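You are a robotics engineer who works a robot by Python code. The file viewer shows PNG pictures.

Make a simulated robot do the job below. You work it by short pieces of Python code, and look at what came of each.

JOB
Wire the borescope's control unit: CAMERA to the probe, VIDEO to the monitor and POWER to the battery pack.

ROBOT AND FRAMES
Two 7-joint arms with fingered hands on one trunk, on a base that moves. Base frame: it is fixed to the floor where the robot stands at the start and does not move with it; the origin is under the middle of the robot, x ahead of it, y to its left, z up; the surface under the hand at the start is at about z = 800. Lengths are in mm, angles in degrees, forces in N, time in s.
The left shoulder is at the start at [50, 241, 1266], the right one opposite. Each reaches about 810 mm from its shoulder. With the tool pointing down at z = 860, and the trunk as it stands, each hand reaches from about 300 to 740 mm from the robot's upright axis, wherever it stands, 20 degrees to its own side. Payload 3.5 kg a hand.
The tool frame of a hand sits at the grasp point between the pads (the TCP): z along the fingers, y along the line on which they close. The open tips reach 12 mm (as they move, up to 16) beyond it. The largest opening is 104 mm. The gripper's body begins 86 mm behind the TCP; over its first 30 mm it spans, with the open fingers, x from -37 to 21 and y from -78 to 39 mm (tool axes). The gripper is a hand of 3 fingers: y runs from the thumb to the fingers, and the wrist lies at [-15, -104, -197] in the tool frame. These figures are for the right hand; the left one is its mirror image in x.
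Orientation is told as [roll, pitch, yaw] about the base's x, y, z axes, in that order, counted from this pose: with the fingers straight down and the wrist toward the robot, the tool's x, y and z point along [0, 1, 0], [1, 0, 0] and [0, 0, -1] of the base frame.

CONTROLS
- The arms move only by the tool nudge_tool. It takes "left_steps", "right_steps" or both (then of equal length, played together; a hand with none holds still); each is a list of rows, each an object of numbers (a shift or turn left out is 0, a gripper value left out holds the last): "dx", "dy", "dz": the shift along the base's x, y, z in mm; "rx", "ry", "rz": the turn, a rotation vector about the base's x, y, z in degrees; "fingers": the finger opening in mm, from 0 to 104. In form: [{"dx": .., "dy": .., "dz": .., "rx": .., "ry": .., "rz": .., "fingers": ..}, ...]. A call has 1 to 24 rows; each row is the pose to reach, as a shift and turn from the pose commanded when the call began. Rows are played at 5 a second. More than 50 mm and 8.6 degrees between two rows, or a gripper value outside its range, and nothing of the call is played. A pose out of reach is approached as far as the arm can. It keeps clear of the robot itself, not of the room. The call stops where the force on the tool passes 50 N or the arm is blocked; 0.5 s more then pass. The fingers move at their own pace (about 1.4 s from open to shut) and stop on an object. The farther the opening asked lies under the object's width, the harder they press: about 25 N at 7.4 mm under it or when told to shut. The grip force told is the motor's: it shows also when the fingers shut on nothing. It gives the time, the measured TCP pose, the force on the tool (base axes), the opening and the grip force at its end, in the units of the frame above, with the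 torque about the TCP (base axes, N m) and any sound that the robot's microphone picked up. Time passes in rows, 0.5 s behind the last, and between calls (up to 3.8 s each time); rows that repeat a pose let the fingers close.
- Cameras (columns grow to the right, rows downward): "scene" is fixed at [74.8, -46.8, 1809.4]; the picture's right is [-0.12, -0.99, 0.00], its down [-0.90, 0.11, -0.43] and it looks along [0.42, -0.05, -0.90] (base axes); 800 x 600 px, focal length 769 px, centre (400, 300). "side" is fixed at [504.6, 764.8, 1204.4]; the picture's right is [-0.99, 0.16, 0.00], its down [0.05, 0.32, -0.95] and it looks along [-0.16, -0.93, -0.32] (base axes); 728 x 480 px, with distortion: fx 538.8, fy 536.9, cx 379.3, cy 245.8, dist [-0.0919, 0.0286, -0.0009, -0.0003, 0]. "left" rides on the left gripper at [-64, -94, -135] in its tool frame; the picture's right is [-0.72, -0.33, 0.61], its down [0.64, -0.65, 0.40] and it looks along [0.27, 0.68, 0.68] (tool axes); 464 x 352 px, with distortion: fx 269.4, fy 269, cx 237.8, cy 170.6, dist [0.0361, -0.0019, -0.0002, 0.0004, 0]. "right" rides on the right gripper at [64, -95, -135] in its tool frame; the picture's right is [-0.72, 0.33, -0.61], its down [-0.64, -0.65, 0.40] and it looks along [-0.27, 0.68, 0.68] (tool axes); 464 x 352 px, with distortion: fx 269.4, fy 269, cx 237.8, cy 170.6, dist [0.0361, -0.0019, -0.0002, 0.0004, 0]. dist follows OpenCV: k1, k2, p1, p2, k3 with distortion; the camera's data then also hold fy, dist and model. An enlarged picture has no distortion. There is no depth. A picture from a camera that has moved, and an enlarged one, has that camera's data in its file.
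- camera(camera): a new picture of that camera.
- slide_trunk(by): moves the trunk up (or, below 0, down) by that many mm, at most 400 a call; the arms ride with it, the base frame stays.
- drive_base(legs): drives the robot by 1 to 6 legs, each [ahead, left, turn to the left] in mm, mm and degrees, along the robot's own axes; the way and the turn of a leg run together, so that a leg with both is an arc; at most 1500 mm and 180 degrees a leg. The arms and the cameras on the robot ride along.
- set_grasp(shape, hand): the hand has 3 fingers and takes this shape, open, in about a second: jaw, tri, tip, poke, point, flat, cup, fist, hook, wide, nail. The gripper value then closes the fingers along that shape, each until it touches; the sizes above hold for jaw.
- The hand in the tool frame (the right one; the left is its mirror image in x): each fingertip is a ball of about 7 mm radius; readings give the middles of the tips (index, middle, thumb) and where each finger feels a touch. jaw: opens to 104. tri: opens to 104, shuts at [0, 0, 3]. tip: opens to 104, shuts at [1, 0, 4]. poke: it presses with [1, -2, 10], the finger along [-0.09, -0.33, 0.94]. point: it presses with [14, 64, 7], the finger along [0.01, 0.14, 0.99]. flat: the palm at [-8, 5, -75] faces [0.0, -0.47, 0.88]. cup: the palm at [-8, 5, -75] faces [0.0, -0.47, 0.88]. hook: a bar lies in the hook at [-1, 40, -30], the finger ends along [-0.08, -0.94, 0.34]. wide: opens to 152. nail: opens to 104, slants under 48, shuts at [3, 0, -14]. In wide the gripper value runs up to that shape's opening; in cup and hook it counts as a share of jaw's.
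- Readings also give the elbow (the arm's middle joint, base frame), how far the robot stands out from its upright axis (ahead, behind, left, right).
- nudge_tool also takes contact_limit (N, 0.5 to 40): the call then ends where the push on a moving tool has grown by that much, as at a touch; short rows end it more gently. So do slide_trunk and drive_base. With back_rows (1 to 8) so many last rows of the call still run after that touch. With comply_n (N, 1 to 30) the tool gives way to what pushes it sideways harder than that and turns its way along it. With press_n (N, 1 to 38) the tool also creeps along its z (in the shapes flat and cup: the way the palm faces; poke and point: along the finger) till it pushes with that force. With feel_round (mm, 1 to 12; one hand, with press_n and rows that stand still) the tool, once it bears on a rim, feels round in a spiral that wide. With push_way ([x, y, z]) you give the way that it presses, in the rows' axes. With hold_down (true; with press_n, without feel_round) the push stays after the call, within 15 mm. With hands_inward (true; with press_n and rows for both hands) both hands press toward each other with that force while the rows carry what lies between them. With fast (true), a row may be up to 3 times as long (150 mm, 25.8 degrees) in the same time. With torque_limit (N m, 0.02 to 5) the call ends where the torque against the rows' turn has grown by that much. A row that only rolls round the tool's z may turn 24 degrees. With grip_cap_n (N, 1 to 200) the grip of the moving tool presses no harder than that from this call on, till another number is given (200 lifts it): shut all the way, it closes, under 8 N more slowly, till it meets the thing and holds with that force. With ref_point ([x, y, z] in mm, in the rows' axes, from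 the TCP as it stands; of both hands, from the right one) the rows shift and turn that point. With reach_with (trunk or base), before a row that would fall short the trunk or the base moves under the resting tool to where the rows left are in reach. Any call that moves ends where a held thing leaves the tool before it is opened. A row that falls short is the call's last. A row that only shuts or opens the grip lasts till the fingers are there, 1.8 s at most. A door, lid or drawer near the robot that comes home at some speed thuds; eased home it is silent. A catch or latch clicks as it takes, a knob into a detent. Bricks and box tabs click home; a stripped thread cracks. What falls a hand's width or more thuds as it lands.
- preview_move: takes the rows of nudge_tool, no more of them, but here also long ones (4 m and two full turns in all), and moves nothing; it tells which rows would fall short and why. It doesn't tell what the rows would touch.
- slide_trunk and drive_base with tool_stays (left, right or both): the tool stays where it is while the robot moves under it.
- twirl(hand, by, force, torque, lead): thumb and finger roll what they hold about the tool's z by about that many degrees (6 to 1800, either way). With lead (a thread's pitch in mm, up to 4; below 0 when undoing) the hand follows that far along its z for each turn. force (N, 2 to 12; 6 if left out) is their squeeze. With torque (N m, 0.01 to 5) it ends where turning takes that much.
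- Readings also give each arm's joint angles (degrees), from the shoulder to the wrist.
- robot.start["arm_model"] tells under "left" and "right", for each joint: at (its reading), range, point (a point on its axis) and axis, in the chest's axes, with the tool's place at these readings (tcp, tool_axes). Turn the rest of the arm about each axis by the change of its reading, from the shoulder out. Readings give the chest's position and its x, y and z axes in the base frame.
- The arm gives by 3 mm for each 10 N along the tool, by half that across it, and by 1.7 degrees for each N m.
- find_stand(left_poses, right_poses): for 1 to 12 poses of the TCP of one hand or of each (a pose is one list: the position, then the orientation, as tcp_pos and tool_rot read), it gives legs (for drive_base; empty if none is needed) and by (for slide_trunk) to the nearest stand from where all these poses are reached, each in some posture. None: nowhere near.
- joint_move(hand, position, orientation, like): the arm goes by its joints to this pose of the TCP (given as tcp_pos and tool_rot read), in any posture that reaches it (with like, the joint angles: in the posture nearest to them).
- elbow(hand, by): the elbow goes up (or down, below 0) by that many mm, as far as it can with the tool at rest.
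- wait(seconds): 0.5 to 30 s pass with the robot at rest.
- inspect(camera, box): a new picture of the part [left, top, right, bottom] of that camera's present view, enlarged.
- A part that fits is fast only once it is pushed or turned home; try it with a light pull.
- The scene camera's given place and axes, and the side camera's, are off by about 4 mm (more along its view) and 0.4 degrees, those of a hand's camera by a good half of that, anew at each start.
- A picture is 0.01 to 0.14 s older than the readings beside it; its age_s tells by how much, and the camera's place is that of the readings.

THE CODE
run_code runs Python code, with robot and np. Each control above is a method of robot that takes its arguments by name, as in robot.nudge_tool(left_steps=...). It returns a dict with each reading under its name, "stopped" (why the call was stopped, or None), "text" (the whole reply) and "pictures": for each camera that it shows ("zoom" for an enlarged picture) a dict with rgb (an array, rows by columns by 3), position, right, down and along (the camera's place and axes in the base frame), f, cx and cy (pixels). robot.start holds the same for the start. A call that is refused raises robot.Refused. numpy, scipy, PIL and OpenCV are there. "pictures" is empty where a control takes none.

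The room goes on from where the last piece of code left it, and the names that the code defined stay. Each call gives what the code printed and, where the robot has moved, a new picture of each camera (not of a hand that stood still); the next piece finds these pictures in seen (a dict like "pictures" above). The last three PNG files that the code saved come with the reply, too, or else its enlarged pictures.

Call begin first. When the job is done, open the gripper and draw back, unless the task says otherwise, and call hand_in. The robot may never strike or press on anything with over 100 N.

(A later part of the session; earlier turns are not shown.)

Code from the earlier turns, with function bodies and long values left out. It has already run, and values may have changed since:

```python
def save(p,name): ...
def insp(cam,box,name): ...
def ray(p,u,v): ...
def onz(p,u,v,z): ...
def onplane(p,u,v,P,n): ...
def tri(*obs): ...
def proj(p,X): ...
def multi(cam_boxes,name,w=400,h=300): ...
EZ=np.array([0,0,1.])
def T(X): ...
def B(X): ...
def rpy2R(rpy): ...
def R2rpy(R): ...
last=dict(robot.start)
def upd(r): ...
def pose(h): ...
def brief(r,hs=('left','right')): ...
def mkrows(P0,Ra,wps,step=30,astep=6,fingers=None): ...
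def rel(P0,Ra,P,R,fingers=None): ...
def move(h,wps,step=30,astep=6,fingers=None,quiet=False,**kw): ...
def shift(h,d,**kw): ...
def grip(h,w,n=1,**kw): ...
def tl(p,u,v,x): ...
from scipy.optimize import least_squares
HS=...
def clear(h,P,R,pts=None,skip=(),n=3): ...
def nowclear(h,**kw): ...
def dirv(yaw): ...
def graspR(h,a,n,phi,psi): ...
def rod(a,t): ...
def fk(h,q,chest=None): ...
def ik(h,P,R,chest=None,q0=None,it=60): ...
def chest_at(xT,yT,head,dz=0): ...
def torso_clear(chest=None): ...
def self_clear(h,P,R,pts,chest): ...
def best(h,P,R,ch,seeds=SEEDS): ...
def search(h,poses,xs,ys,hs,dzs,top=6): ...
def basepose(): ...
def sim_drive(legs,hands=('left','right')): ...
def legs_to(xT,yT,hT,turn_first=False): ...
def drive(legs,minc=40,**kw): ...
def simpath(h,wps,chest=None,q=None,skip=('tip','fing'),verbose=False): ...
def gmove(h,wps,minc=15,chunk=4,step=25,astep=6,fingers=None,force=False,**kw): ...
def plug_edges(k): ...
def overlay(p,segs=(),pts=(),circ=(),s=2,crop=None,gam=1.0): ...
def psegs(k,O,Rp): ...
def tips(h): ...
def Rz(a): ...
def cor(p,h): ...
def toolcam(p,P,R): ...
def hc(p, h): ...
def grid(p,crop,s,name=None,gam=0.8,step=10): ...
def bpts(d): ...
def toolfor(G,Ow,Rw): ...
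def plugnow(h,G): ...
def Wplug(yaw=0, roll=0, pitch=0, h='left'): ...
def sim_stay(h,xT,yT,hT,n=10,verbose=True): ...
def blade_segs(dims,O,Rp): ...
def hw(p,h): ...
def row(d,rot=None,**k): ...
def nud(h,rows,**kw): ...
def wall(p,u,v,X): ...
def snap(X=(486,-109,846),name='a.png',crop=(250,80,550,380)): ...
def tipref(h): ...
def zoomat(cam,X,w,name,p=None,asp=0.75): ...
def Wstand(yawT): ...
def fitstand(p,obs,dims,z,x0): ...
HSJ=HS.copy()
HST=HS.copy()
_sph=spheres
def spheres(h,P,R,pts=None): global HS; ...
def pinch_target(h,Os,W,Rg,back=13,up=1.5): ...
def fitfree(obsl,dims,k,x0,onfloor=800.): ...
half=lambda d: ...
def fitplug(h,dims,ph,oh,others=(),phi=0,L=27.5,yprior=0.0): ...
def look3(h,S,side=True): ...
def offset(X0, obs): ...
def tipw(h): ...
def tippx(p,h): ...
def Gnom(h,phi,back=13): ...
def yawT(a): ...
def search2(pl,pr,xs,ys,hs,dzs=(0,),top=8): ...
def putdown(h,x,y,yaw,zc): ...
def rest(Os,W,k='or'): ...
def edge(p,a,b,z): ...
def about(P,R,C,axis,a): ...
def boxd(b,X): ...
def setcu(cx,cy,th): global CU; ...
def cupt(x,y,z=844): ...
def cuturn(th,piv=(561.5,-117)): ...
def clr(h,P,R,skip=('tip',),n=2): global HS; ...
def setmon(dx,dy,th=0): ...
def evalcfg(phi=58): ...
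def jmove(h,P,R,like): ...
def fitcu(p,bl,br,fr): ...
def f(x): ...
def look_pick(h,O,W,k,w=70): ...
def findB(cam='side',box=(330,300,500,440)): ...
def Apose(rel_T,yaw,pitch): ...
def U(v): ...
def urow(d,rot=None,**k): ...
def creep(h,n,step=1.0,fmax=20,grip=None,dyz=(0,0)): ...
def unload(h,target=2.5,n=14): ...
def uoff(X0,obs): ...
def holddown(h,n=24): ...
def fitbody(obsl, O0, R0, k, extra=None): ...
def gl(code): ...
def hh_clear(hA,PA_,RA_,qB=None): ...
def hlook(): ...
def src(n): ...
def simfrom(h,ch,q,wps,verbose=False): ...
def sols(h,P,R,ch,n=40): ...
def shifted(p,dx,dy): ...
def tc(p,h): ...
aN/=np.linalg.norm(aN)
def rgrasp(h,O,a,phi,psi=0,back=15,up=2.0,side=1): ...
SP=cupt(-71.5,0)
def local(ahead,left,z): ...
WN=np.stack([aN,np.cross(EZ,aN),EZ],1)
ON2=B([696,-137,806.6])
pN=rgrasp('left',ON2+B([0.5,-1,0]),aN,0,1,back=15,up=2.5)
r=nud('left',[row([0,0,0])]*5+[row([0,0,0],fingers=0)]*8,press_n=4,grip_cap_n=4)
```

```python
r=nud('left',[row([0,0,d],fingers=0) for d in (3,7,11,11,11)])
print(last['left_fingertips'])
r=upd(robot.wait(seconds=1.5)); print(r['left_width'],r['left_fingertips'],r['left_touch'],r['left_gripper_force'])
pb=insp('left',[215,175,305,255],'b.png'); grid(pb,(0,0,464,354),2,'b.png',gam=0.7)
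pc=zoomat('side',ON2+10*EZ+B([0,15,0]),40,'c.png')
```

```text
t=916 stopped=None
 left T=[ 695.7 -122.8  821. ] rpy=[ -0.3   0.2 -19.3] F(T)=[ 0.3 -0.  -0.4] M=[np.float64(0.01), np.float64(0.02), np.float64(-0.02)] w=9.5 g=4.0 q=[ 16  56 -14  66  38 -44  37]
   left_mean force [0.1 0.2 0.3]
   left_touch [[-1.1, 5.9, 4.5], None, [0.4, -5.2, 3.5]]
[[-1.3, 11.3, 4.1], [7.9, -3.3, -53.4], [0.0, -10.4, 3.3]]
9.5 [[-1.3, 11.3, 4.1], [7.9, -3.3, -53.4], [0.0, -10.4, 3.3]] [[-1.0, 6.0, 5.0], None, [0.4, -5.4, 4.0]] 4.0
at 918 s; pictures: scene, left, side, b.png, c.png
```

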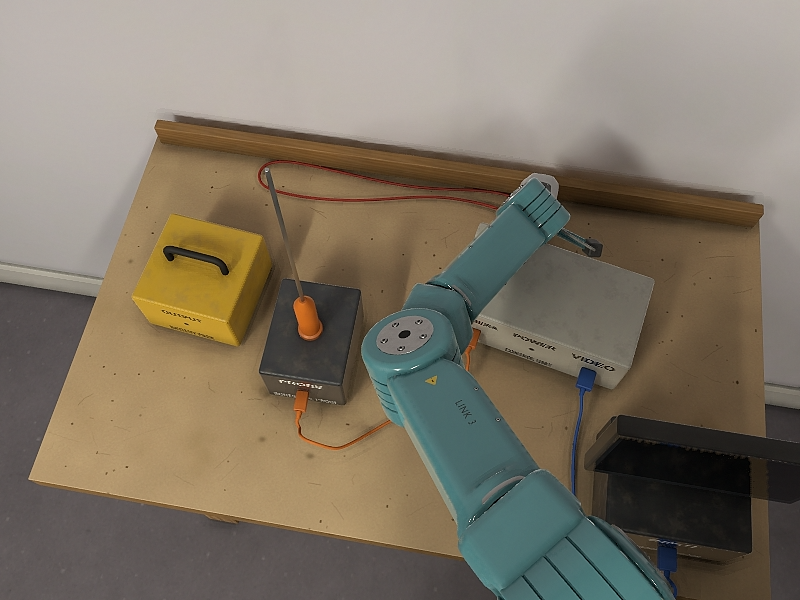

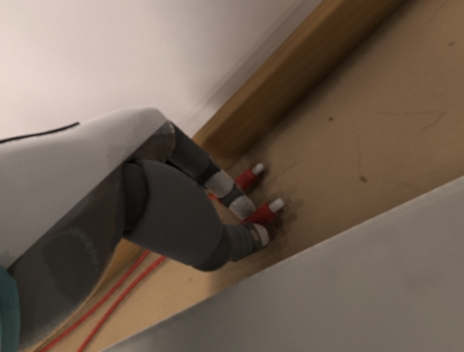

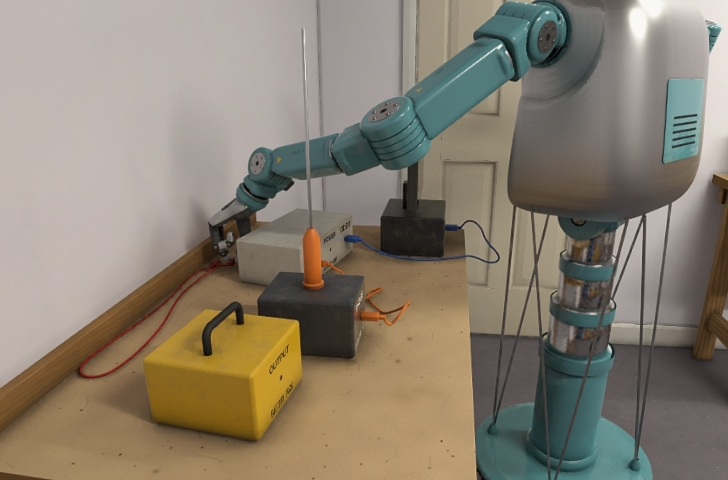

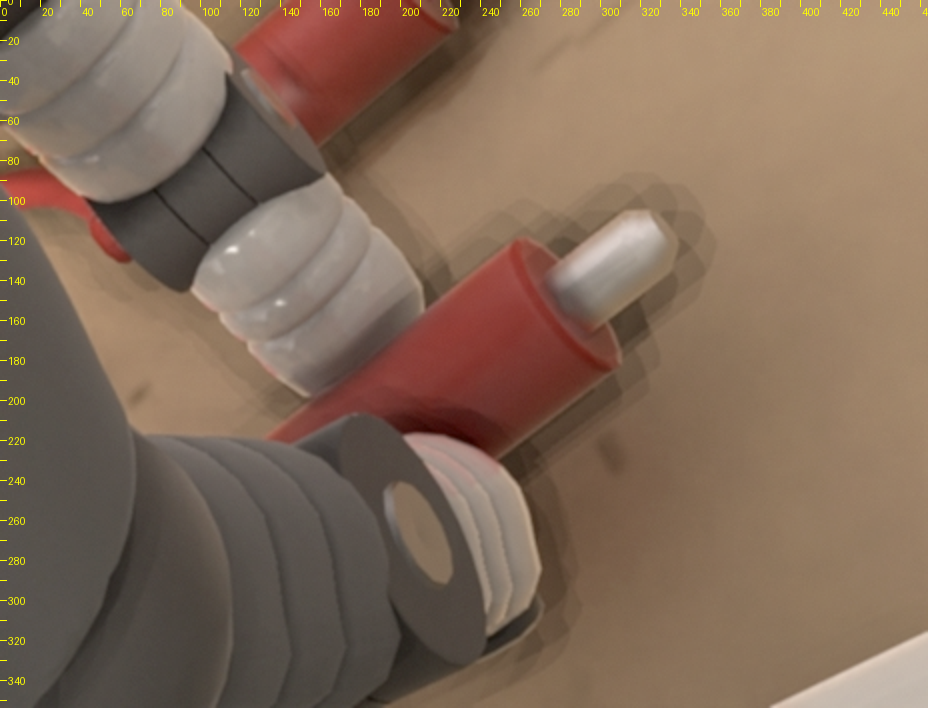

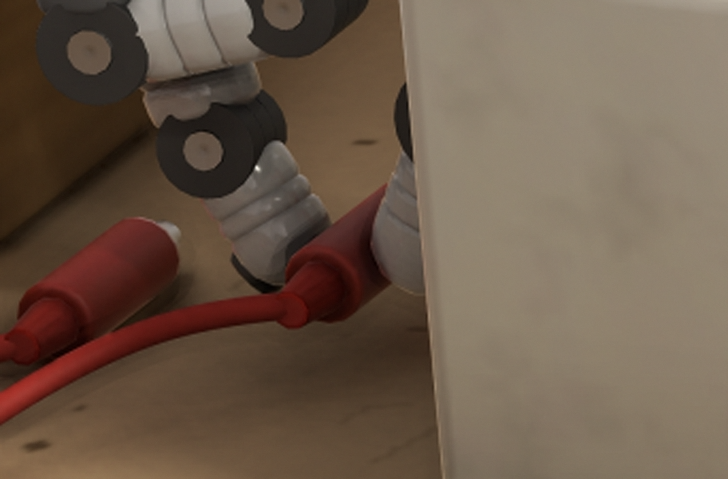

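```python
for cap in (7,11,15,19):
    r=grip('left',0,5,grip_cap_n=cap); print(cap,r['stopped'],r['left_width'],r['left_gripper_force'],r['left_fingertips'],r['left_touch'])
    if r['stopped']: break
pb2=insp('left',[215,175,305,255],'b.png'); grid(pb2,(0,0,464,354),2,'b.png',gam=0.7)
pc=zoomat('side',ON2+10*EZ+B([0,15,0]),40,'c.png')
```

```text
7 None 7.4 6.8 [[-1.4, 10.5, 3.2], [8.7, -1.9, -58.3], [0.0, -10.4, 3.3]] [[-1.2, 5.5, 4.4], None, [0.1, -4.5, 5.1]]
11 None 7.2 10.9 [[-1.4, 10.5, 3.2], [8.3, -2.1, -59.1], [0.6, -10.1, 2.6]] [[-1.4, 5.5, 5.2], None, [0.0, -5.0, 4.9]]
15 stopped in row 5 (left hand): the held thing left the tool; the commanded pose is now the measured one 0.0 4.8 [[-1.0, 6.6, 5.0], [9.0, -4.3, -47.0], [0.0, -6.3, 3.9]] [[-0.7, 1.9, 6.7], None, None]
at 921 s; pictures: scene, left, side, b.png, c.png
```

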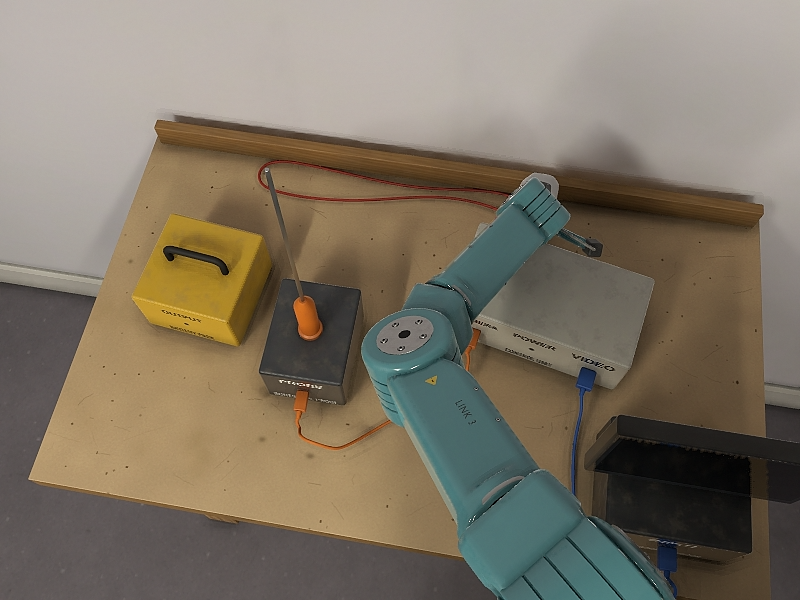

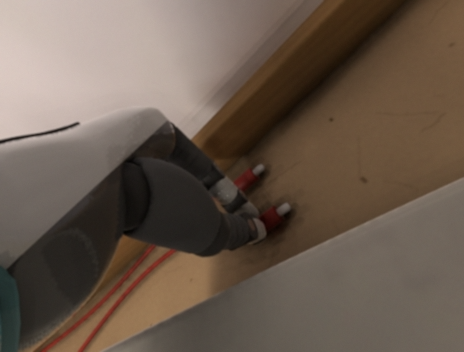

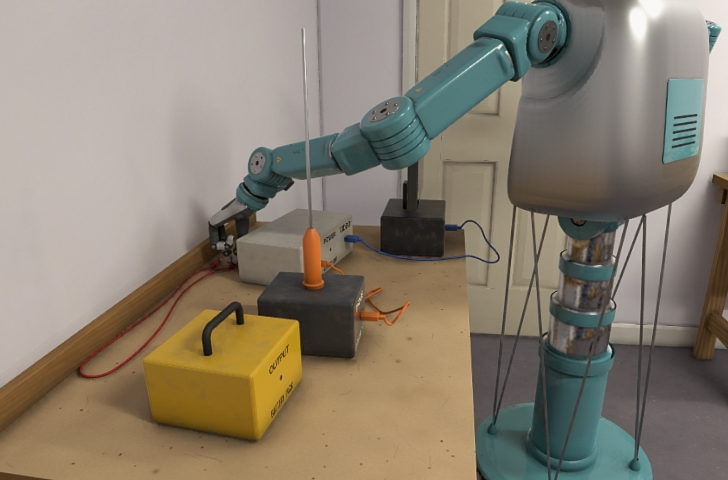

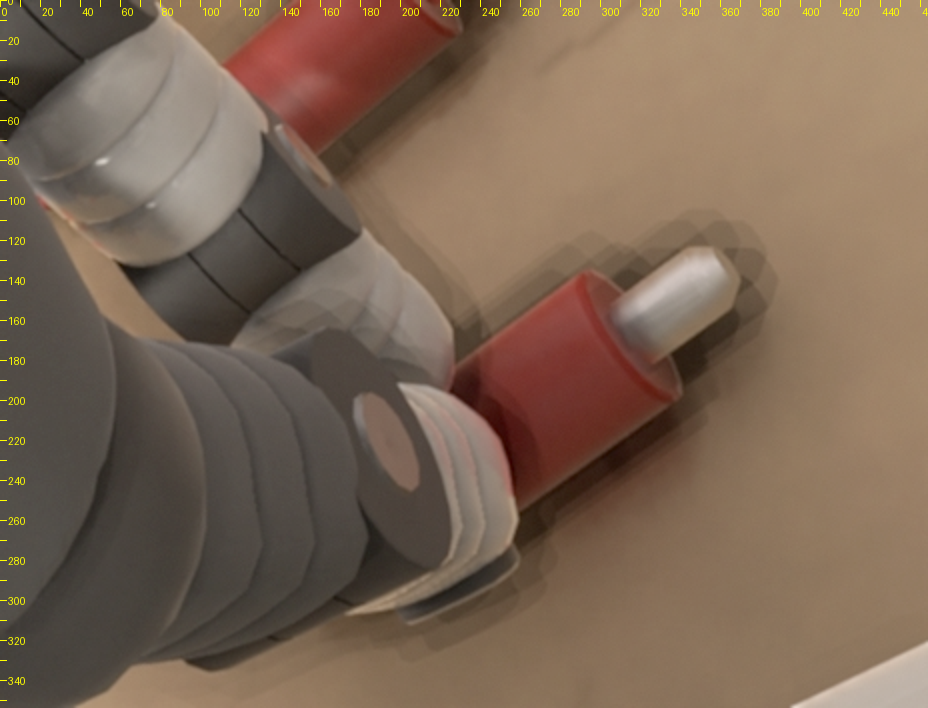

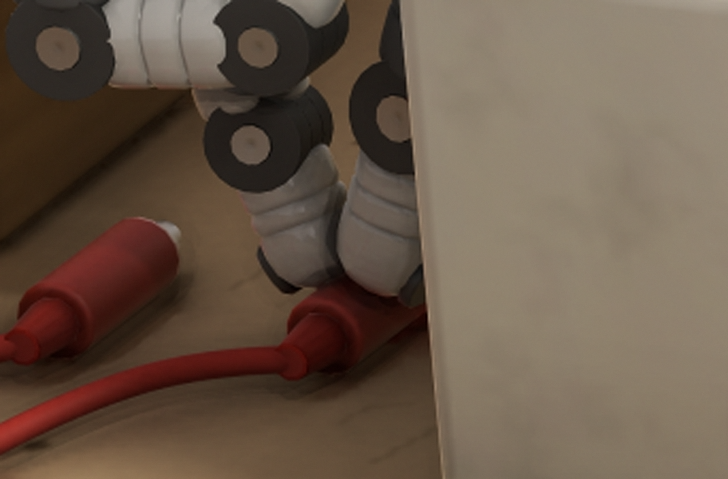

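```python
HSN=HST.copy()
HSN[0]=[2.5,11,-14,7]; HSN[2]=[2,-11,-14.7,7]; HSN[3]=[4,30,-14,8.5]; HSN[5]=[7,35,-36,9]; HSN[7]=[10,34,-57,9]; HSN[11]=[1,-28,-15,9]; HSN[12]=[0,-31,-48,11]
def spheres(h,P,R,pts=None):
    global HS
    s=SHP.get(h) or last[h+'_shape']
    HS=HST if s=='tip' else HSN if s=='nail' else HSJ
    return _sph(h,P,R,pts)
SHP={'left':'nail'}
def Gnail(h,back=19,phi=0):
    O,Rb=Gnom(h,phi,back); sx=-1 if h=='left' else 1
    return O+np.array([2.3*sx,0,-15.5]),Rb
SO=np.array([451,334,843.])
for roll in (90,70,50,30):
  for phi in (0,):
    pp_=toolfor(Gnail('left',19,phi),B(SP-np.array([1,0,0])),Wplug(-12,roll,0,'left')); po_=toolfor(Gnail('left',19,phi),B(SO-np.array([1,0,0])),Wplug(-6.5,roll,0,'left'))
    print(roll,phi,T(pp_[1][:,2]),clear('left',*pp_,None,skip=('tip',),n=4),clear('left',*po_,None,skip=('tip',),n=3))
pp_=toolfor(Gnail('left',19),B(SP-np.array([1,0,0])),Wplug(-12,80,0,'left'))
for yw,hx,hy in ((65,15,-85),(30,15,-85)):
    hp=(B(cupt(hx,hy,902)),yawT(yw)); print('hold yaw',yw)
    rs=search2([pp_],[hp],(-50,-110),(-450,-370,-280,-200),(-10,5,19,32),(0,),top=5)
SHP={}
```

```text
90 0 [ 0.  0. -1.] [('fing/cu', 3), ('hand/cu', 20), ('fing/orcam', 30), ('wrist/screen', 32)] [('fing/bat', -7), ('hand/bat', 16), ('wrist/rod', 30)]
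70 0 [-0.1 -0.3 -0.9] [('fing/cu', 3), ('hand/cu', 16), ('fing/orcam', 20), ('fing/table', 28)] [('fing/bat', -8), ('hand/bat', 11), ('fing/table', 27)]
50 0 [-0.1 -0.6 -0.8] [('fing/cu', -2), ('hand/cu', 5), ('fing/orcam', 7), ('fing/table', 19)] [('fing/bat', -13), ('hand/bat', -4), ('fing/table', 18)]
30 0 [-0.2 -0.8 -0.5] [('fing/orcam', -11), ('fing/cu', -2), ('hand/cu', -2), ('hand/orcam', 10)] [('hand/bat', -15), ('fing/bat', -9), ('fing/table', 11)]
hold yaw 65
22 (-50, -280, 5, 0) (49, 'blloop') [(array([ 72,   6, -97,  58,  54, -89, 133]), ('fore/screen', 22), 106), (array([ 74,   6, -81,  42,  91, -46, -34]), ('fore/screen', 28), 110)]
20 (-50, -200, 5, 0) (49, 'blloop') [(array([ 71, -11, -97,  40,  55, -88, 132]), ('fore/screen', 20), 58), (array([ 72,  20, -80,  54,  93, -47, -36]), ('fore/screen', 24), 149)]
-8 (-110, -370, 5, 0) (93, 'blloop') [(array([ 73,   6, -95,  36,  56, -78, 114]), ('fore/screen', -8), 106)]
-9 (-50, -370, 19, 0) (54, 'blloop') [(array([ 72,  -7, -98,  36,  53, -78, 113]), ('fore/screen', -9), 68)]
-19 (-50, -450, 19, 0) (68, 'blloop') [(array([ 73,   3, -97,  40,  54, -75, 108]), ('fore/screen', -19), 97)]
hold yaw 30
22 (-50, -280, 5, 0) (49, 'blloop') [(array([ 72,   6, -97,  58,  54, -89, 133]), ('fore/screen', 22), 106), (array([ 78,  10, -95,  61,  55, -44,  41]), ('fore/screen', 32), 123)]
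20 (-50, -200, 5, 0) (49, 'blloop') [(array([ 71, -11, -97,  40,  55, -88, 132]), ('fore/screen', 20), 58), (array([ 77,  24, -94,  73,  55, -43,  38]), ('fore/screen', 31), 162)]
17 (-50, -200, -10, 0) (53, 'blloop') [(array([ 70,  16, -95,  70,  56, -95, 148]), ('fore/screen', 39), 135), (array([ 77,  -4, -92,  42,  71, -40,  12]), ('fore/screen', 17), 81)]
16 (-50, -370, 5, 0) (53, 'blloop') [(array([ 72,  20, -96,  67,  53, -86, 129]), ('fore/screen', 16), 146), (array([ 77, -11, -95,  35,  61, -42,  34]), ('fore/screen', 27), 63)]
-8 (-110, -370, 5, 0) (93, 'blloop') [(array([ 73,   6, -95,  36,  56, -78, 114]), ('fore/screen', -8), 106)]
at 921 s; pictures: none, as the robot has not moved
```

```python
r=nud('left',[row([0,0,d],fingers=10) for d in (8,20,40)])
r=upd(robot.set_grasp(shape='tri',hand='right')); print(r['right_width'],r['right_fingertips'])
for w in (50,30,20,13,8,3):
    r=grip('right',w,4,grip_cap_n=5); print(w,r['right_width'],r['right_fingertips'],r['right_gripper_force'])
    if w in (13,): pz_=insp('right',[150,160,290,280],'a.png')
r=grip('right',0,4); print(r['right_width'],r['right_fingertips'],r['right_gripper_force'])
pz_=insp('right',[150,160,290,280],'b.png')
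r=grip('right',20,3)
```

```text
t=923 stopped=None
 left T=[ 695.9 -122.   861.3] rpy=[ -0.3   0.2 -19.3] F(T)=[-0.   0.1 -0.2] M=[np.float64(0.04), np.float64(-0.04), np.float64(0.01)] w=10.0 g=0.2 q=[ 13  61 -11  73  41 -49  39]
100.6 [[8.3, 57.9, 3.1], [-8.5, 52.7, 3.9], [0.5, -59.1, 1.8]]
50 50.6 [[8.2, 31.8, 4.3], [-8.4, 32.6, 4.0], [0.7, -32.9, 3.7]] 0.1
30 29.8 [[8.5, 21.4, 3.3], [-9.9, 21.9, 3.7], [0.0, -23.7, 3.1]] 0.1
20 20.7 [[8.2, 16.3, 3.5], [-8.8, 17.5, 3.9], [0.2, -18.5, 3.1]] 0.0
13 12.8 [[7.5, 13.3, 3.9], [-9.2, 14.0, 3.6], [-0.4, -15.7, 3.4]] 0.0
8 9.0 [[7.8, 11.2, 5.4], [-8.4, 10.4, 4.0], [-0.1, -11.4, 2.7]] 0.1
3 1.7 [[9.0, 8.3, 3.6], [-9.5, 8.8, 4.5], [0.5, -8.8, 3.1]] 0.1
0.0 [[9.3, 3.0, 4.2], [-7.9, 4.4, 3.6], [0.7, -4.8, 2.4]] 5.0
at 936 s; pictures: scene, left, side, a.png, b.png
```

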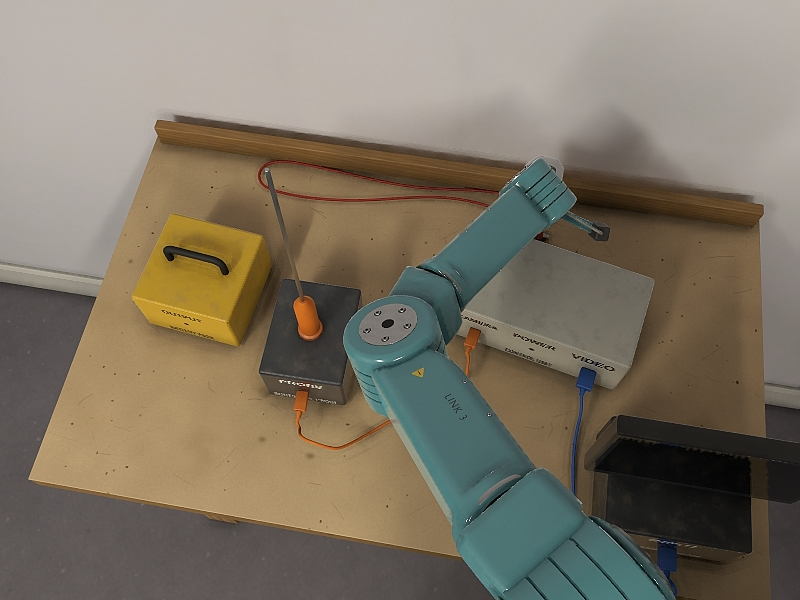

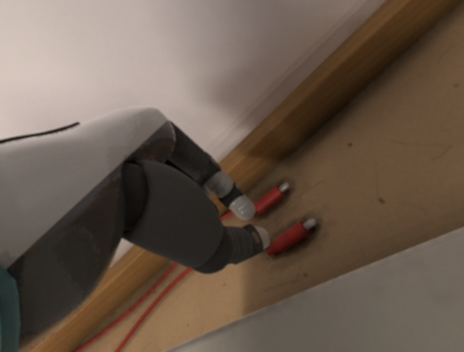

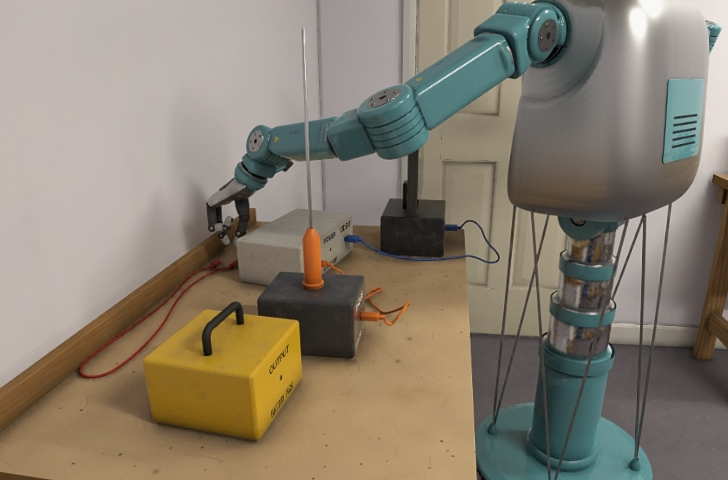

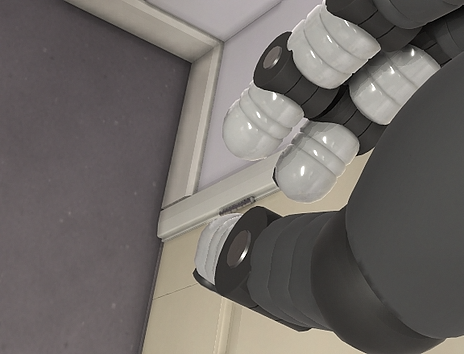

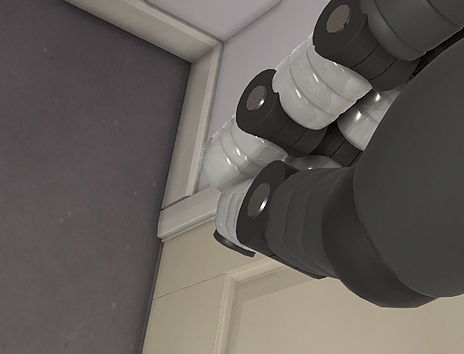

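```python
r=upd(robot.set_grasp(shape='tip',hand='right')); r=grip('right',0,3,grip_cap_n=5)
r=grip('left',19,3)
def cyl(O,a,cam,r=6.6,L=28,rp=2.8,lp=9):
    S=[]; v=np.cross(a,O-cam['position']); v/=np.linalg.norm(v); u=np.cross(a,v)
    def ring(C,rr,n=16): return [(C+rr*(np.cos(t)*v+np.sin(t)*u),C+rr*(np.cos(t+2*np.pi/n)*v+np.sin(t+2*np.pi/n)*u)) for t in np.arange(n)*2*np.pi/n]
    for s in (-1,1): S+=[(O+s*r*v,O-L*a+s*r*v),(O+s*rp*v,O+(lp-1.5)*a+s*rp*v)]
    return S+ring(O,r)+ring(O-L*a,r)+ring(O+lp*a,1.6,8)+[(O-L*a,O-(L+10)*a)]
def lookr(h,O,a,w=50,cams=('scene','side')):
    out=[]
    if 'scene' in cams:
        pa=zoomat('scene',O-8*a+5*EZ,w,'a.png'); overlay(pa,cyl(O,a,pa),circ=tips(h),s=1,gam=0.8).save('a.png')
    else: pa=None
    pb=insp(h,[205,160,325,270] if h=='left' else [139,160,259,270],'b.png'); q=hw(pb,h); overlay(q,cyl(O,a,q),circ=tips(h),gam=0.8).save('b.png')
    if 'side' in cams:
        pc=zoomat('side',O-8*a+5*EZ,w,'c.png'); overlay(pc,cyl(O,a,pc),circ=tips(h),s=1,gam=0.8).save('c.png')
    else: pc=None
    return pa,pb,pc
pa,pb,pc=lookr('left',ON2,aN,cams=('side',))
```

```text
at 943 s; pictures: scene, right, left, side, b.png, c.png
```

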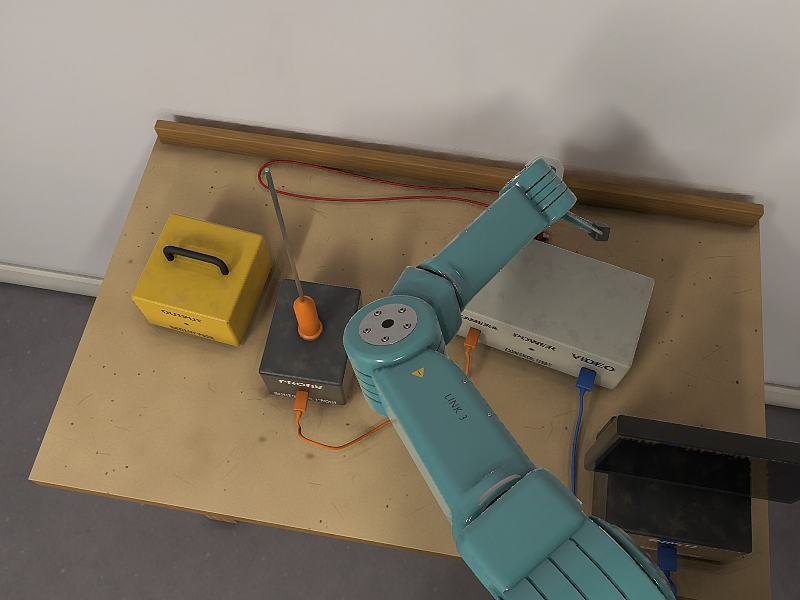

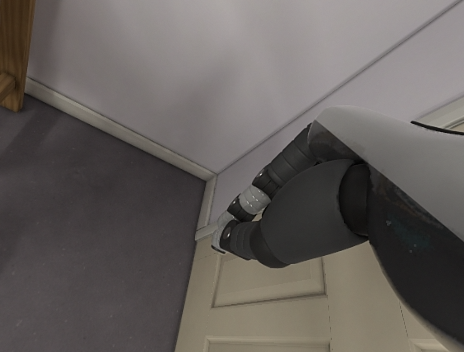

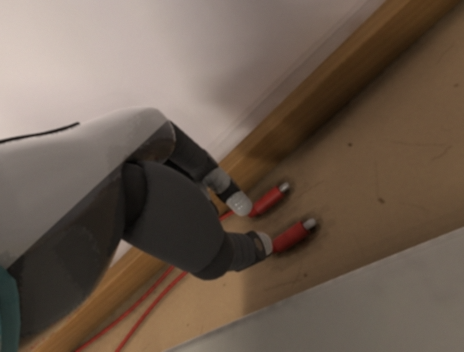

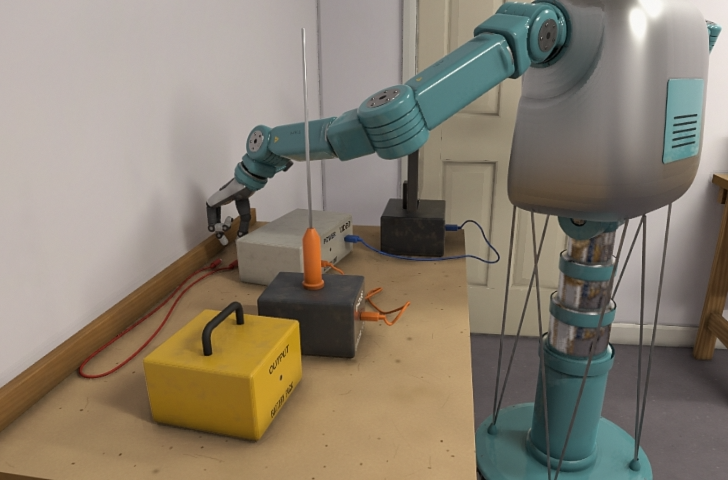

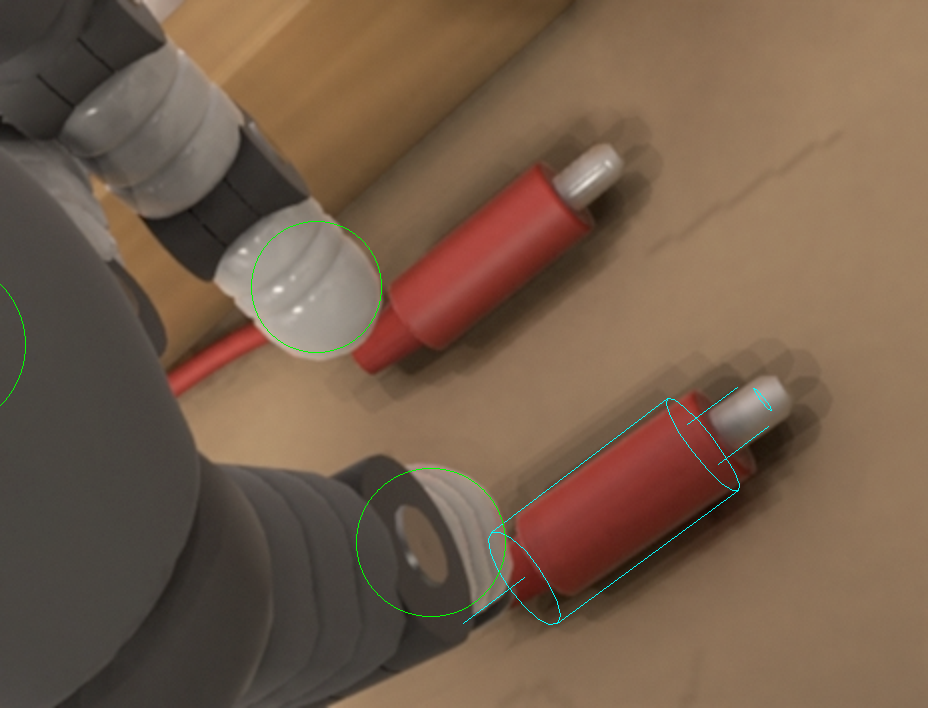

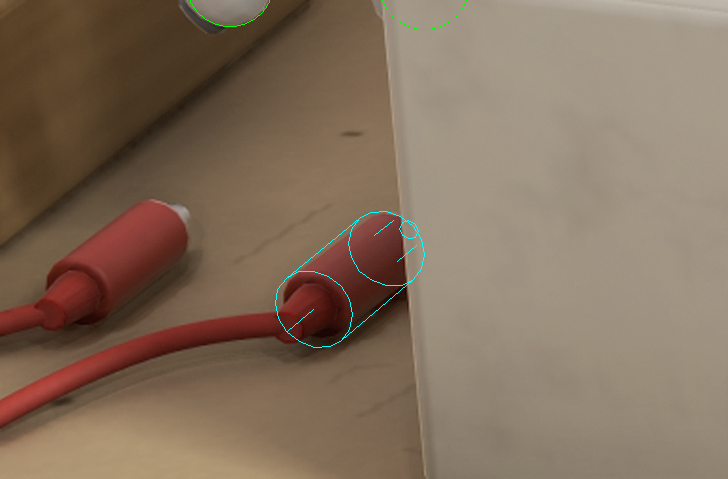

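```python
q_=hw(pb,'left'); X1=onz(q_,723/2,433/2,806); X2=onz(q_,545/2,555/2,806); print(T(X1),T(X2),np.linalg.norm(X1-X2))
X3=onz(q_,566/2,197/2,806); X4=onz(q_,417/2,320/2,806); print(T(X3),T(X4))
cyl.__defaults__=(5.9,27.5,2.6,9)
def pinch_round(h,cap=4,press=4):
    r=nud(h,[row([0,0,-1.0*i]) for i in range(1,22)],contact_limit=2)
    print([T(c) for c,_ in tips(h)])
    if not r['stopped']: print('no touch'); return
    r=nud(h,[row([0,0,0])]*4+[row([0,0,0],fingers=0)]*8,press_n=press,grip_cap_n=cap)
    print(last[h+'_fingertips'],[T(c) for c,_ in tips(h)])
    r=nud(h,[row([0,0,d],fingers=0) for d in (3,7,11,11,11)])
    print(last[h+'_fingertips']); return r
P,R=pose('left'); tg=B([T(X1)[0]+0.3,T(X1)[1]+17,826])
r=gmove('left',[(tg,R)],minc=8,step=12,fingers=18,contact_limit=4)
r=pinch_round('left')
pb=insp('left',[215,175,305,255],'b.png'); grid(pb,(0,0,464,354),2,'b.png',gam=0.7)
pc=zoomat('side',ON2+10*EZ+B([0,15,0]),40,'c.png')
```

```text
[ 695.8 -139.7  806. ] [ 698.1 -112.6  806. ] 27.15619125063112
[ 736.5 -140.5  806. ] [ 737.5 -113.3  806. ]
sim (('hand/cu', 22), ('fing/cu', 15), np.float64(0.0), array([ 15,  57, -13,  67,  38, -45,  37]))
t=947 stopped=None
 left T=[ 694.2 -120.6  825.2] rpy=[ -0.3   0.2 -19.3] F(T)=[-0.4 -0.3  0.1] M=[np.float64(-0.04), np.float64(-0.01), np.float64(0.03)] w=18.8 g=0.1 q=[ 15  57 -13  67  38 -45  37]
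 clear [('fing/cu', 13), ('tip/table', 14), ('hand/cu', 20)] elbow [ 346.1    8.8 1102. ]
t=950 stopped=stopped in row 16 (left hand): the force on the tool changed by as much as was asked; the commanded pose now lies on the row's line, as far along as the tool got
 left T=[ 696.9 -123.3  813.4] rpy=[ -0.3   0.2 -19.3] F(T)=[-0.6  0.1  0.2] M=[np.float64(0.02), np.float64(0.01), np.float64(-0.02)] w=18.7 g=0.1 q=[ 16  55 -14  64  38 -43  36]
   left_touch [[-2.8, 17.3, 11.9], None, None]
[array([ 713.4, -124.4,  809. ]), array([ 693.2, -113.8,  860.4]), array([ 680.2, -123. ,  810.3])]
t=954 stopped=None
 left T=[ 697.7 -122.5  812.1] rpy=[ -0.4   0.1 -19.4] F(T)=[1.2 0.7 4. ] M=[np.float64(-0.01), np.float64(-0.03), np.float64(0.02)] w=5.3 g=4.5 q=[ 16  55 -14  63  38 -43  36]
   left_mean force [0.5 0.6 3.7]
   left_touch [[-2.3, 6.6, 8.4], None, [0.1, -6.5, 4.7]]
[[-1.1, 8.6, 3.4], [8.8, -4.2, -55.2], [0.2, -13.5, 3.0]] [array([ 706.2, -124. ,  808.7]), array([ 694. , -113.1,  867.2]), array([ 684.2, -121.7,  809.1])]
t=955 stopped=None
 left T=[ 697.5 -122.1  819.9] rpy=[ -0.4   0.3 -19.4] F(T)=[ 0.2 -0.6 -1.3] M=[np.float64(0.04), np.float64(0.0), np.float64(-0.01)] w=5.1 g=4.4 q=[ 16  56 -13  65  38 -44  36]
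   left_mean force [-0.6 -0.4  0.2]
   left_touch [[-1.3, 5.7, 6.5], None, [-0.4, -7.1, 5.5]]
[[-1.1, 8.6, 3.4], [8.8, -4.2, -55.2], [0.1, -12.8, 3.0]]
at 956 s; pictures: scene, left, side, b.png, c.png
```

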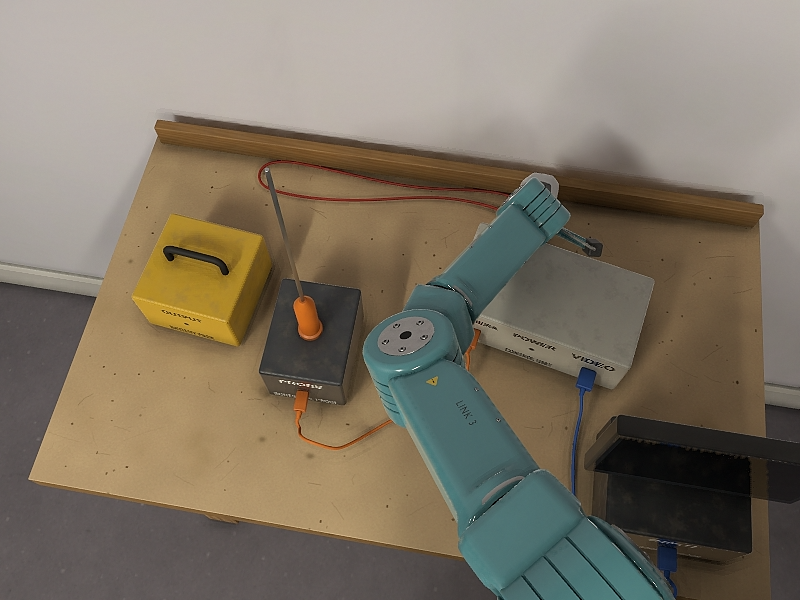

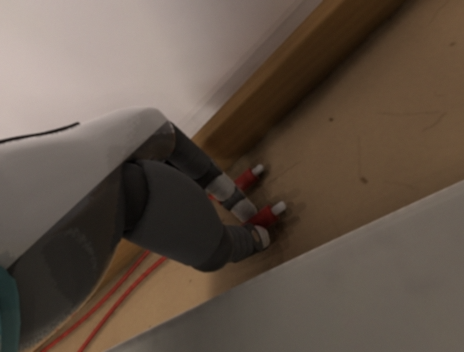

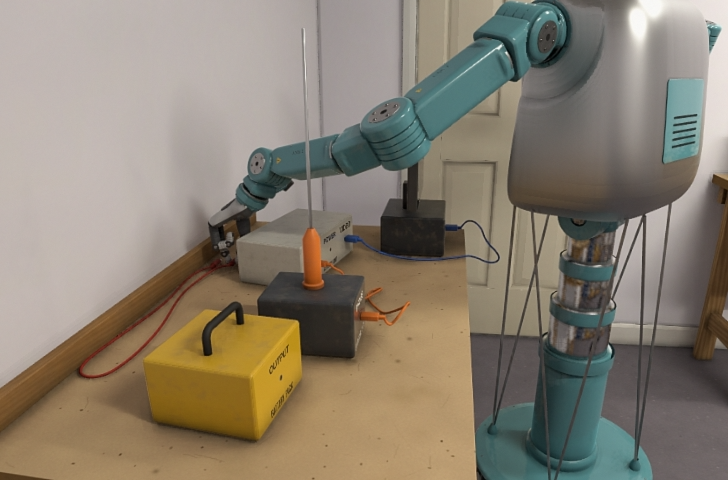

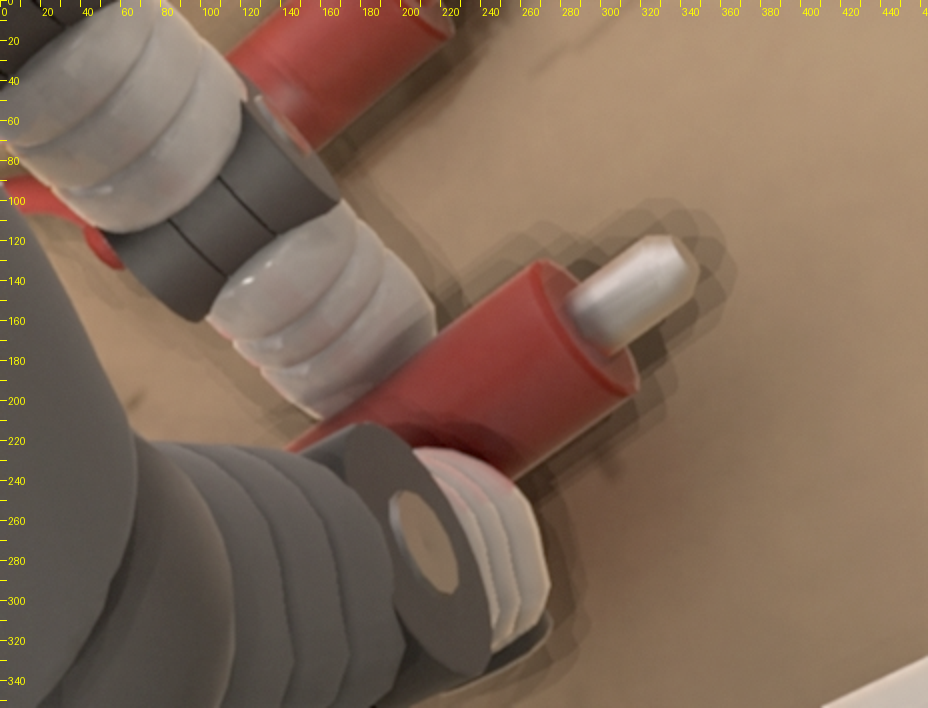

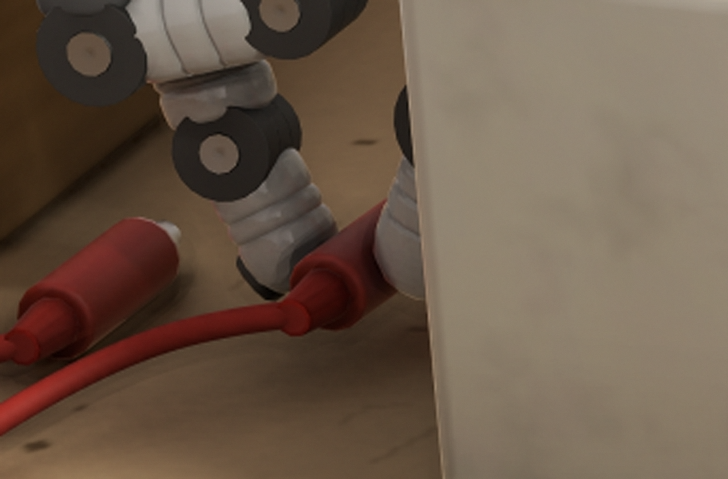

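```python
r=upd(robot.wait(seconds=4)); print(r['stopped'],r['left_width'],r['left_fingertips'],r['left_touch'],r['left_gripper_force'])
pb2=insp('left',[215,175,305,255],'b.png'); grid(pb2,(0,0,464,354),2,'b.png',gam=0.7)
```

```text
None 5.1 [[-1.1, 8.6, 3.4], [8.8, -4.2, -55.2], [0.1, -12.8, 3.0]] [[-1.2, 5.3, 6.0], None, [0.0, -6.7, 4.2]] 3.8
at 962 s; pictures: scene, side, b.png
```

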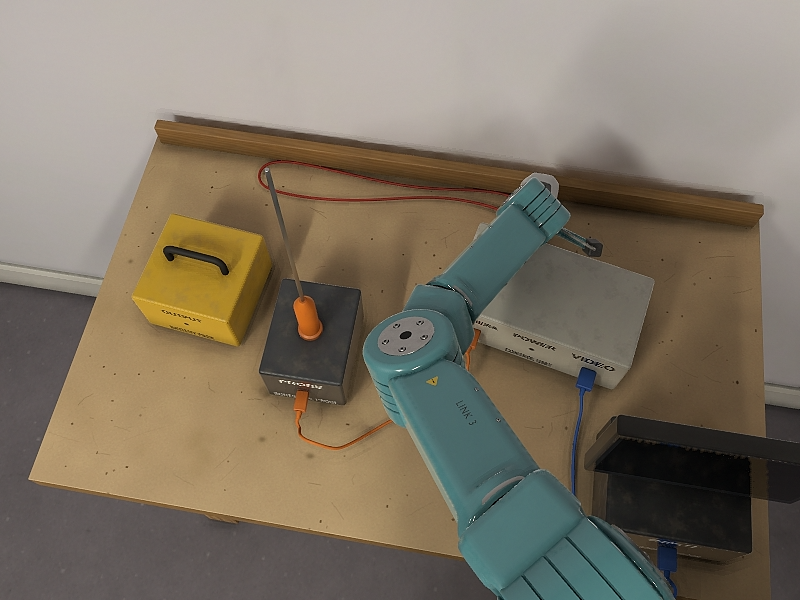

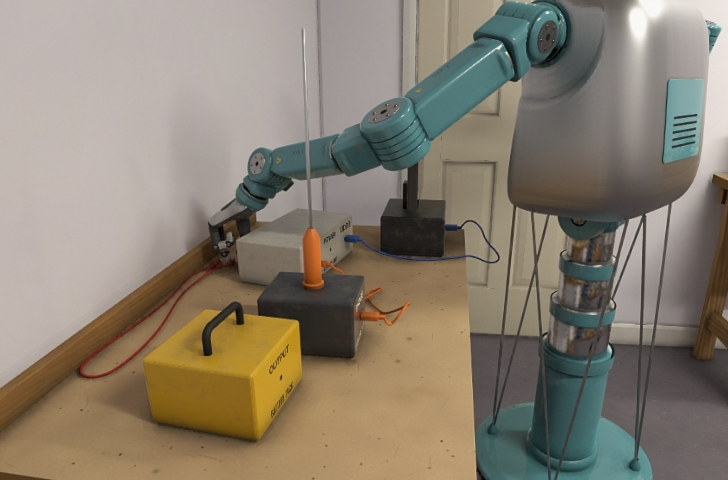

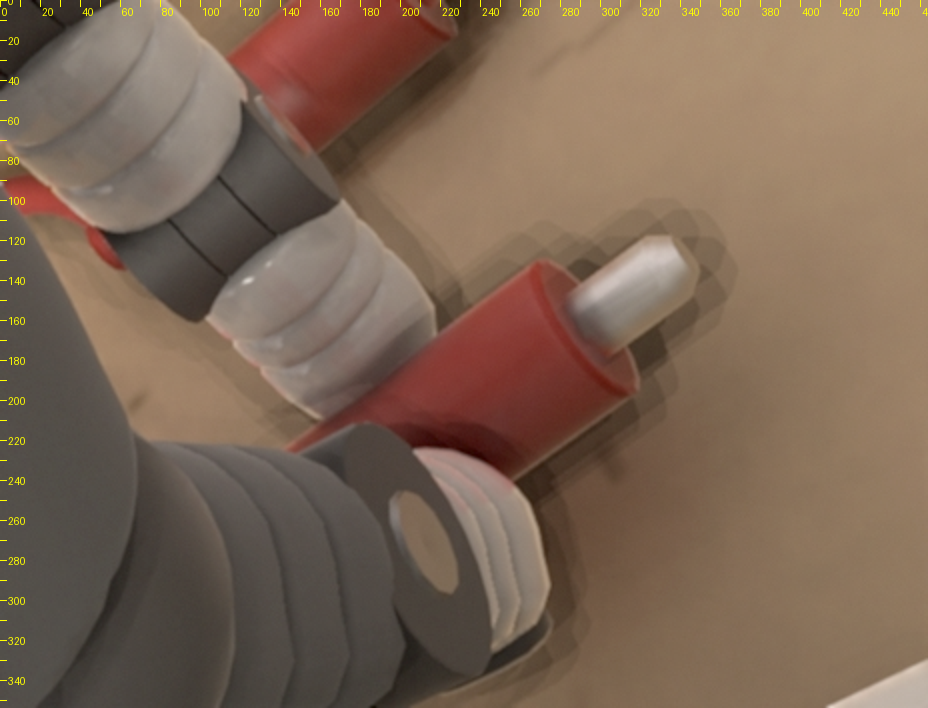

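```python
def fitround(h,ph,oh,others=(),G0=None,yprior=None,ay=None):
    # points are given as {s along axis: px}; s=0 is the body's front
    O0,a0=G0; ft=np.array(last[h+'_fingertips']); mid=(ft[0]+ft[2])/2
    if yprior is not None: mid[1]=yprior
    u=np.cross(a0,[0,1,0]); u/=np.linalg.norm(u); v=np.cross(u,a0)
    def dec(x): a=a0+x[3]*u/50+x[4]*v/50; return O0+x[:3],a/np.linalg.norm(a)
    def f(x):
        O,a=dec(x); sc=ph['f']/170; e=[(proj(ph,O+s*a)-uv)/sc*5 for s,uv in oh.items()]
        for i,(p,o) in enumerate(others):
            sc=p['f']/np.linalg.norm(p['position'])
            e+=[((proj(p,O+s*a)-uv)/sc+x[5+2*i:7+2*i])*5 for s,uv in o.items()]; e.append(x[5+2*i:7+2*i]*0.3)
        C=O+((mid-O)@a)*a; e.append([(C[1]-mid[1])*2.5])
        e.append([(a[1]-(ay or 0))*(3 if ay is None else 30)])
        return np.concatenate(e)
    s=least_squares(f,np.zeros(5+2*len(others))); O,a=dec(s.x); sx=-1 if h=='left' else 1
    C=O+((mid-O)@a)*a; u=np.cross(a,[0,1,0])*sx; u/=np.linalg.norm(u)
    print('O',O,'a',a*100,'phi %.1f'%np.degrees(np.arctan2(a[2],sx*a[0])),'back %.1f'%((O-mid)@a),'outward offset %.1f'%((C-mid)@u),'shifts',s.x[5:],'res mm %.2f'%(np.abs(s.fun).max()/5))
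    n=np.array([0,1.,0]); n-=a*(n@a); n/=np.linalg.norm(n)
    return O,np.stack([a,n,np.cross(a,n)],1)
G=fitround('left',hc(pb2,'left'),{0:(294,163),9:(339,128)},G0=(np.array([-17.5,-2,6.]),np.array([-1.,0,0])),ay=0.0)
overlay(hc(pb2,'left'),cyl(G[0],G[1][:,0],hc(pb2,'left')),gam=0.7).save('b.png')
def Wedge(th): return Wplug(CU[2]-90,90+th,0,'left')   # plug along the front edge, hand leaning to the robot
W_=Wedge(38); print(T(W_[:,0]),T(W_[:,1]),T(W_[:,2]))
EB=B(Rz(CU[2])@np.array([-np.sin(np.radians(38)),0,np.cos(np.radians(38))]))
E0=B(cupt(-71.5,45,889))
for phi in (0,30,60):
    g_=Gnom('left',phi,17); P_,R_=toolfor(g_,E0+5.5*EB,W_); print(phi,T(P_),T(R_[:,2]),clear('left',P_,R_,None,skip=(),n=5))
```

```text
O [-16.8  -2.3   7.3] a [-99.8  -1.9  -5.6] phi -3.2 back 16.1 outward offset 5.0 shifts [] res mm 0.24
[-0.2 -1.   0. ] [ 0.8 -0.2  0.6] [-0.6  0.1  0.8]
0 [497.  -73.  896.1] [ 0.6 -0.1 -0.8] [('tip/cu', 2), ('fing/cu', 18), ('tip/orcam', 30), ('fing/orcam', 40), ('cam/screen', 73)]
30 [497.6 -71.4 895.7] [ 0.4 -0.6 -0.7] [('tip/cu', 2), ('fing/cu', 17), ('wrist/probe', 28), ('tip/orcam', 30), ('fing/orcam', 37)]
60 [498.7 -70.3 894.7] [ 0.1 -0.9 -0.4] [('wrist/probe', -49), ('flange/probe', -27), ('wrist/phandle', -21), ('wrist/orpr', -5), ('hand/probe', -3)]
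at 962 s; pictures: b.png
```

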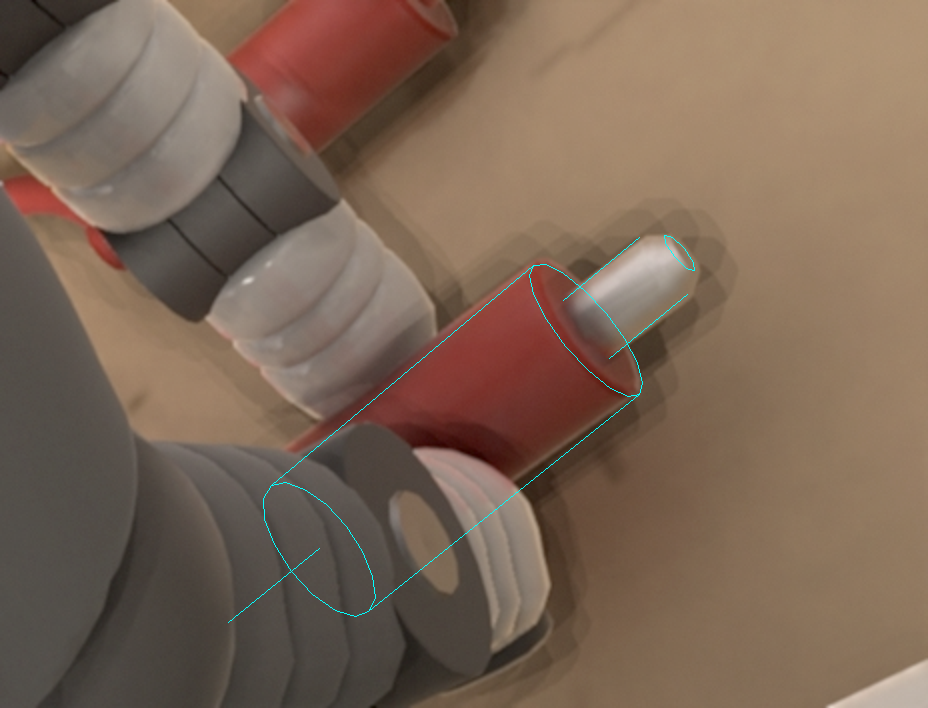

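```python
P,R=pose('left')
r=gmove('left',[(P+B([4,8,50]),None),(P+B([0,15,100]),None),(B([600,-95,918]),None)],minc=10,step=15,fingers=0)
print(last['left_width'],last['left_fingertips'],last['left_touch'])
ch,q=sim_stay('left',-60,-320,-10,n=4)
```

```text
sim (('hand/cu', 32), ('fing/cu', 17), np.float64(0.3), array([-37,  67,  30, 106,  40, -56,  54]))
t=966 stopped=None
 left T=[599.  -95.4 919. ] rpy=[ -0.4   0.2 -19.3] F(T)=[0.9 0.5 0.5] M=[np.float64(0.0), np.float64(0.0), np.float64(-0.01)] w=5.1 g=3.7 q=[-33  64  29 106  39 -58  52]
 clear [('tip/cu', 18), ('fing/cu', 31), ('fore/rod', 96)] elbow [ 279.7  101.8 1158.3]
5.1 [[-1.1, 8.6, 3.4], [8.8, -4.2, -55.2], [0.1, -12.8, 3.0]] [[-1.4, 4.1, 5.5], None, [0.0, -7.6, 4.8]]
[ -1  76 -10 101  42 -54  58] 0 [('fore/rod', 90)] [ 293.7  107.4 1183.3] (45.82962088496197, 'blloop')
[ 23  61 -22  95  38 -63  44] 0 [('hand/cu', 101)] [ 269.2   89.8 1122.3] (45.86824382807394, 'blloop')
[ 37  48 -29  87  35 -66  35] 0 [('hand/cu', 101)] [ 254.6   66.2 1098. ] (47.03342640663685, 'blloop')
[ 47  37 -35  78  33 -66  29] 0 [('hand/cu', 101)] [ 242.1   42.  1092.3] (49.37840813621932, 'blloop')
at 966 s; pictures: scene, left, side
```

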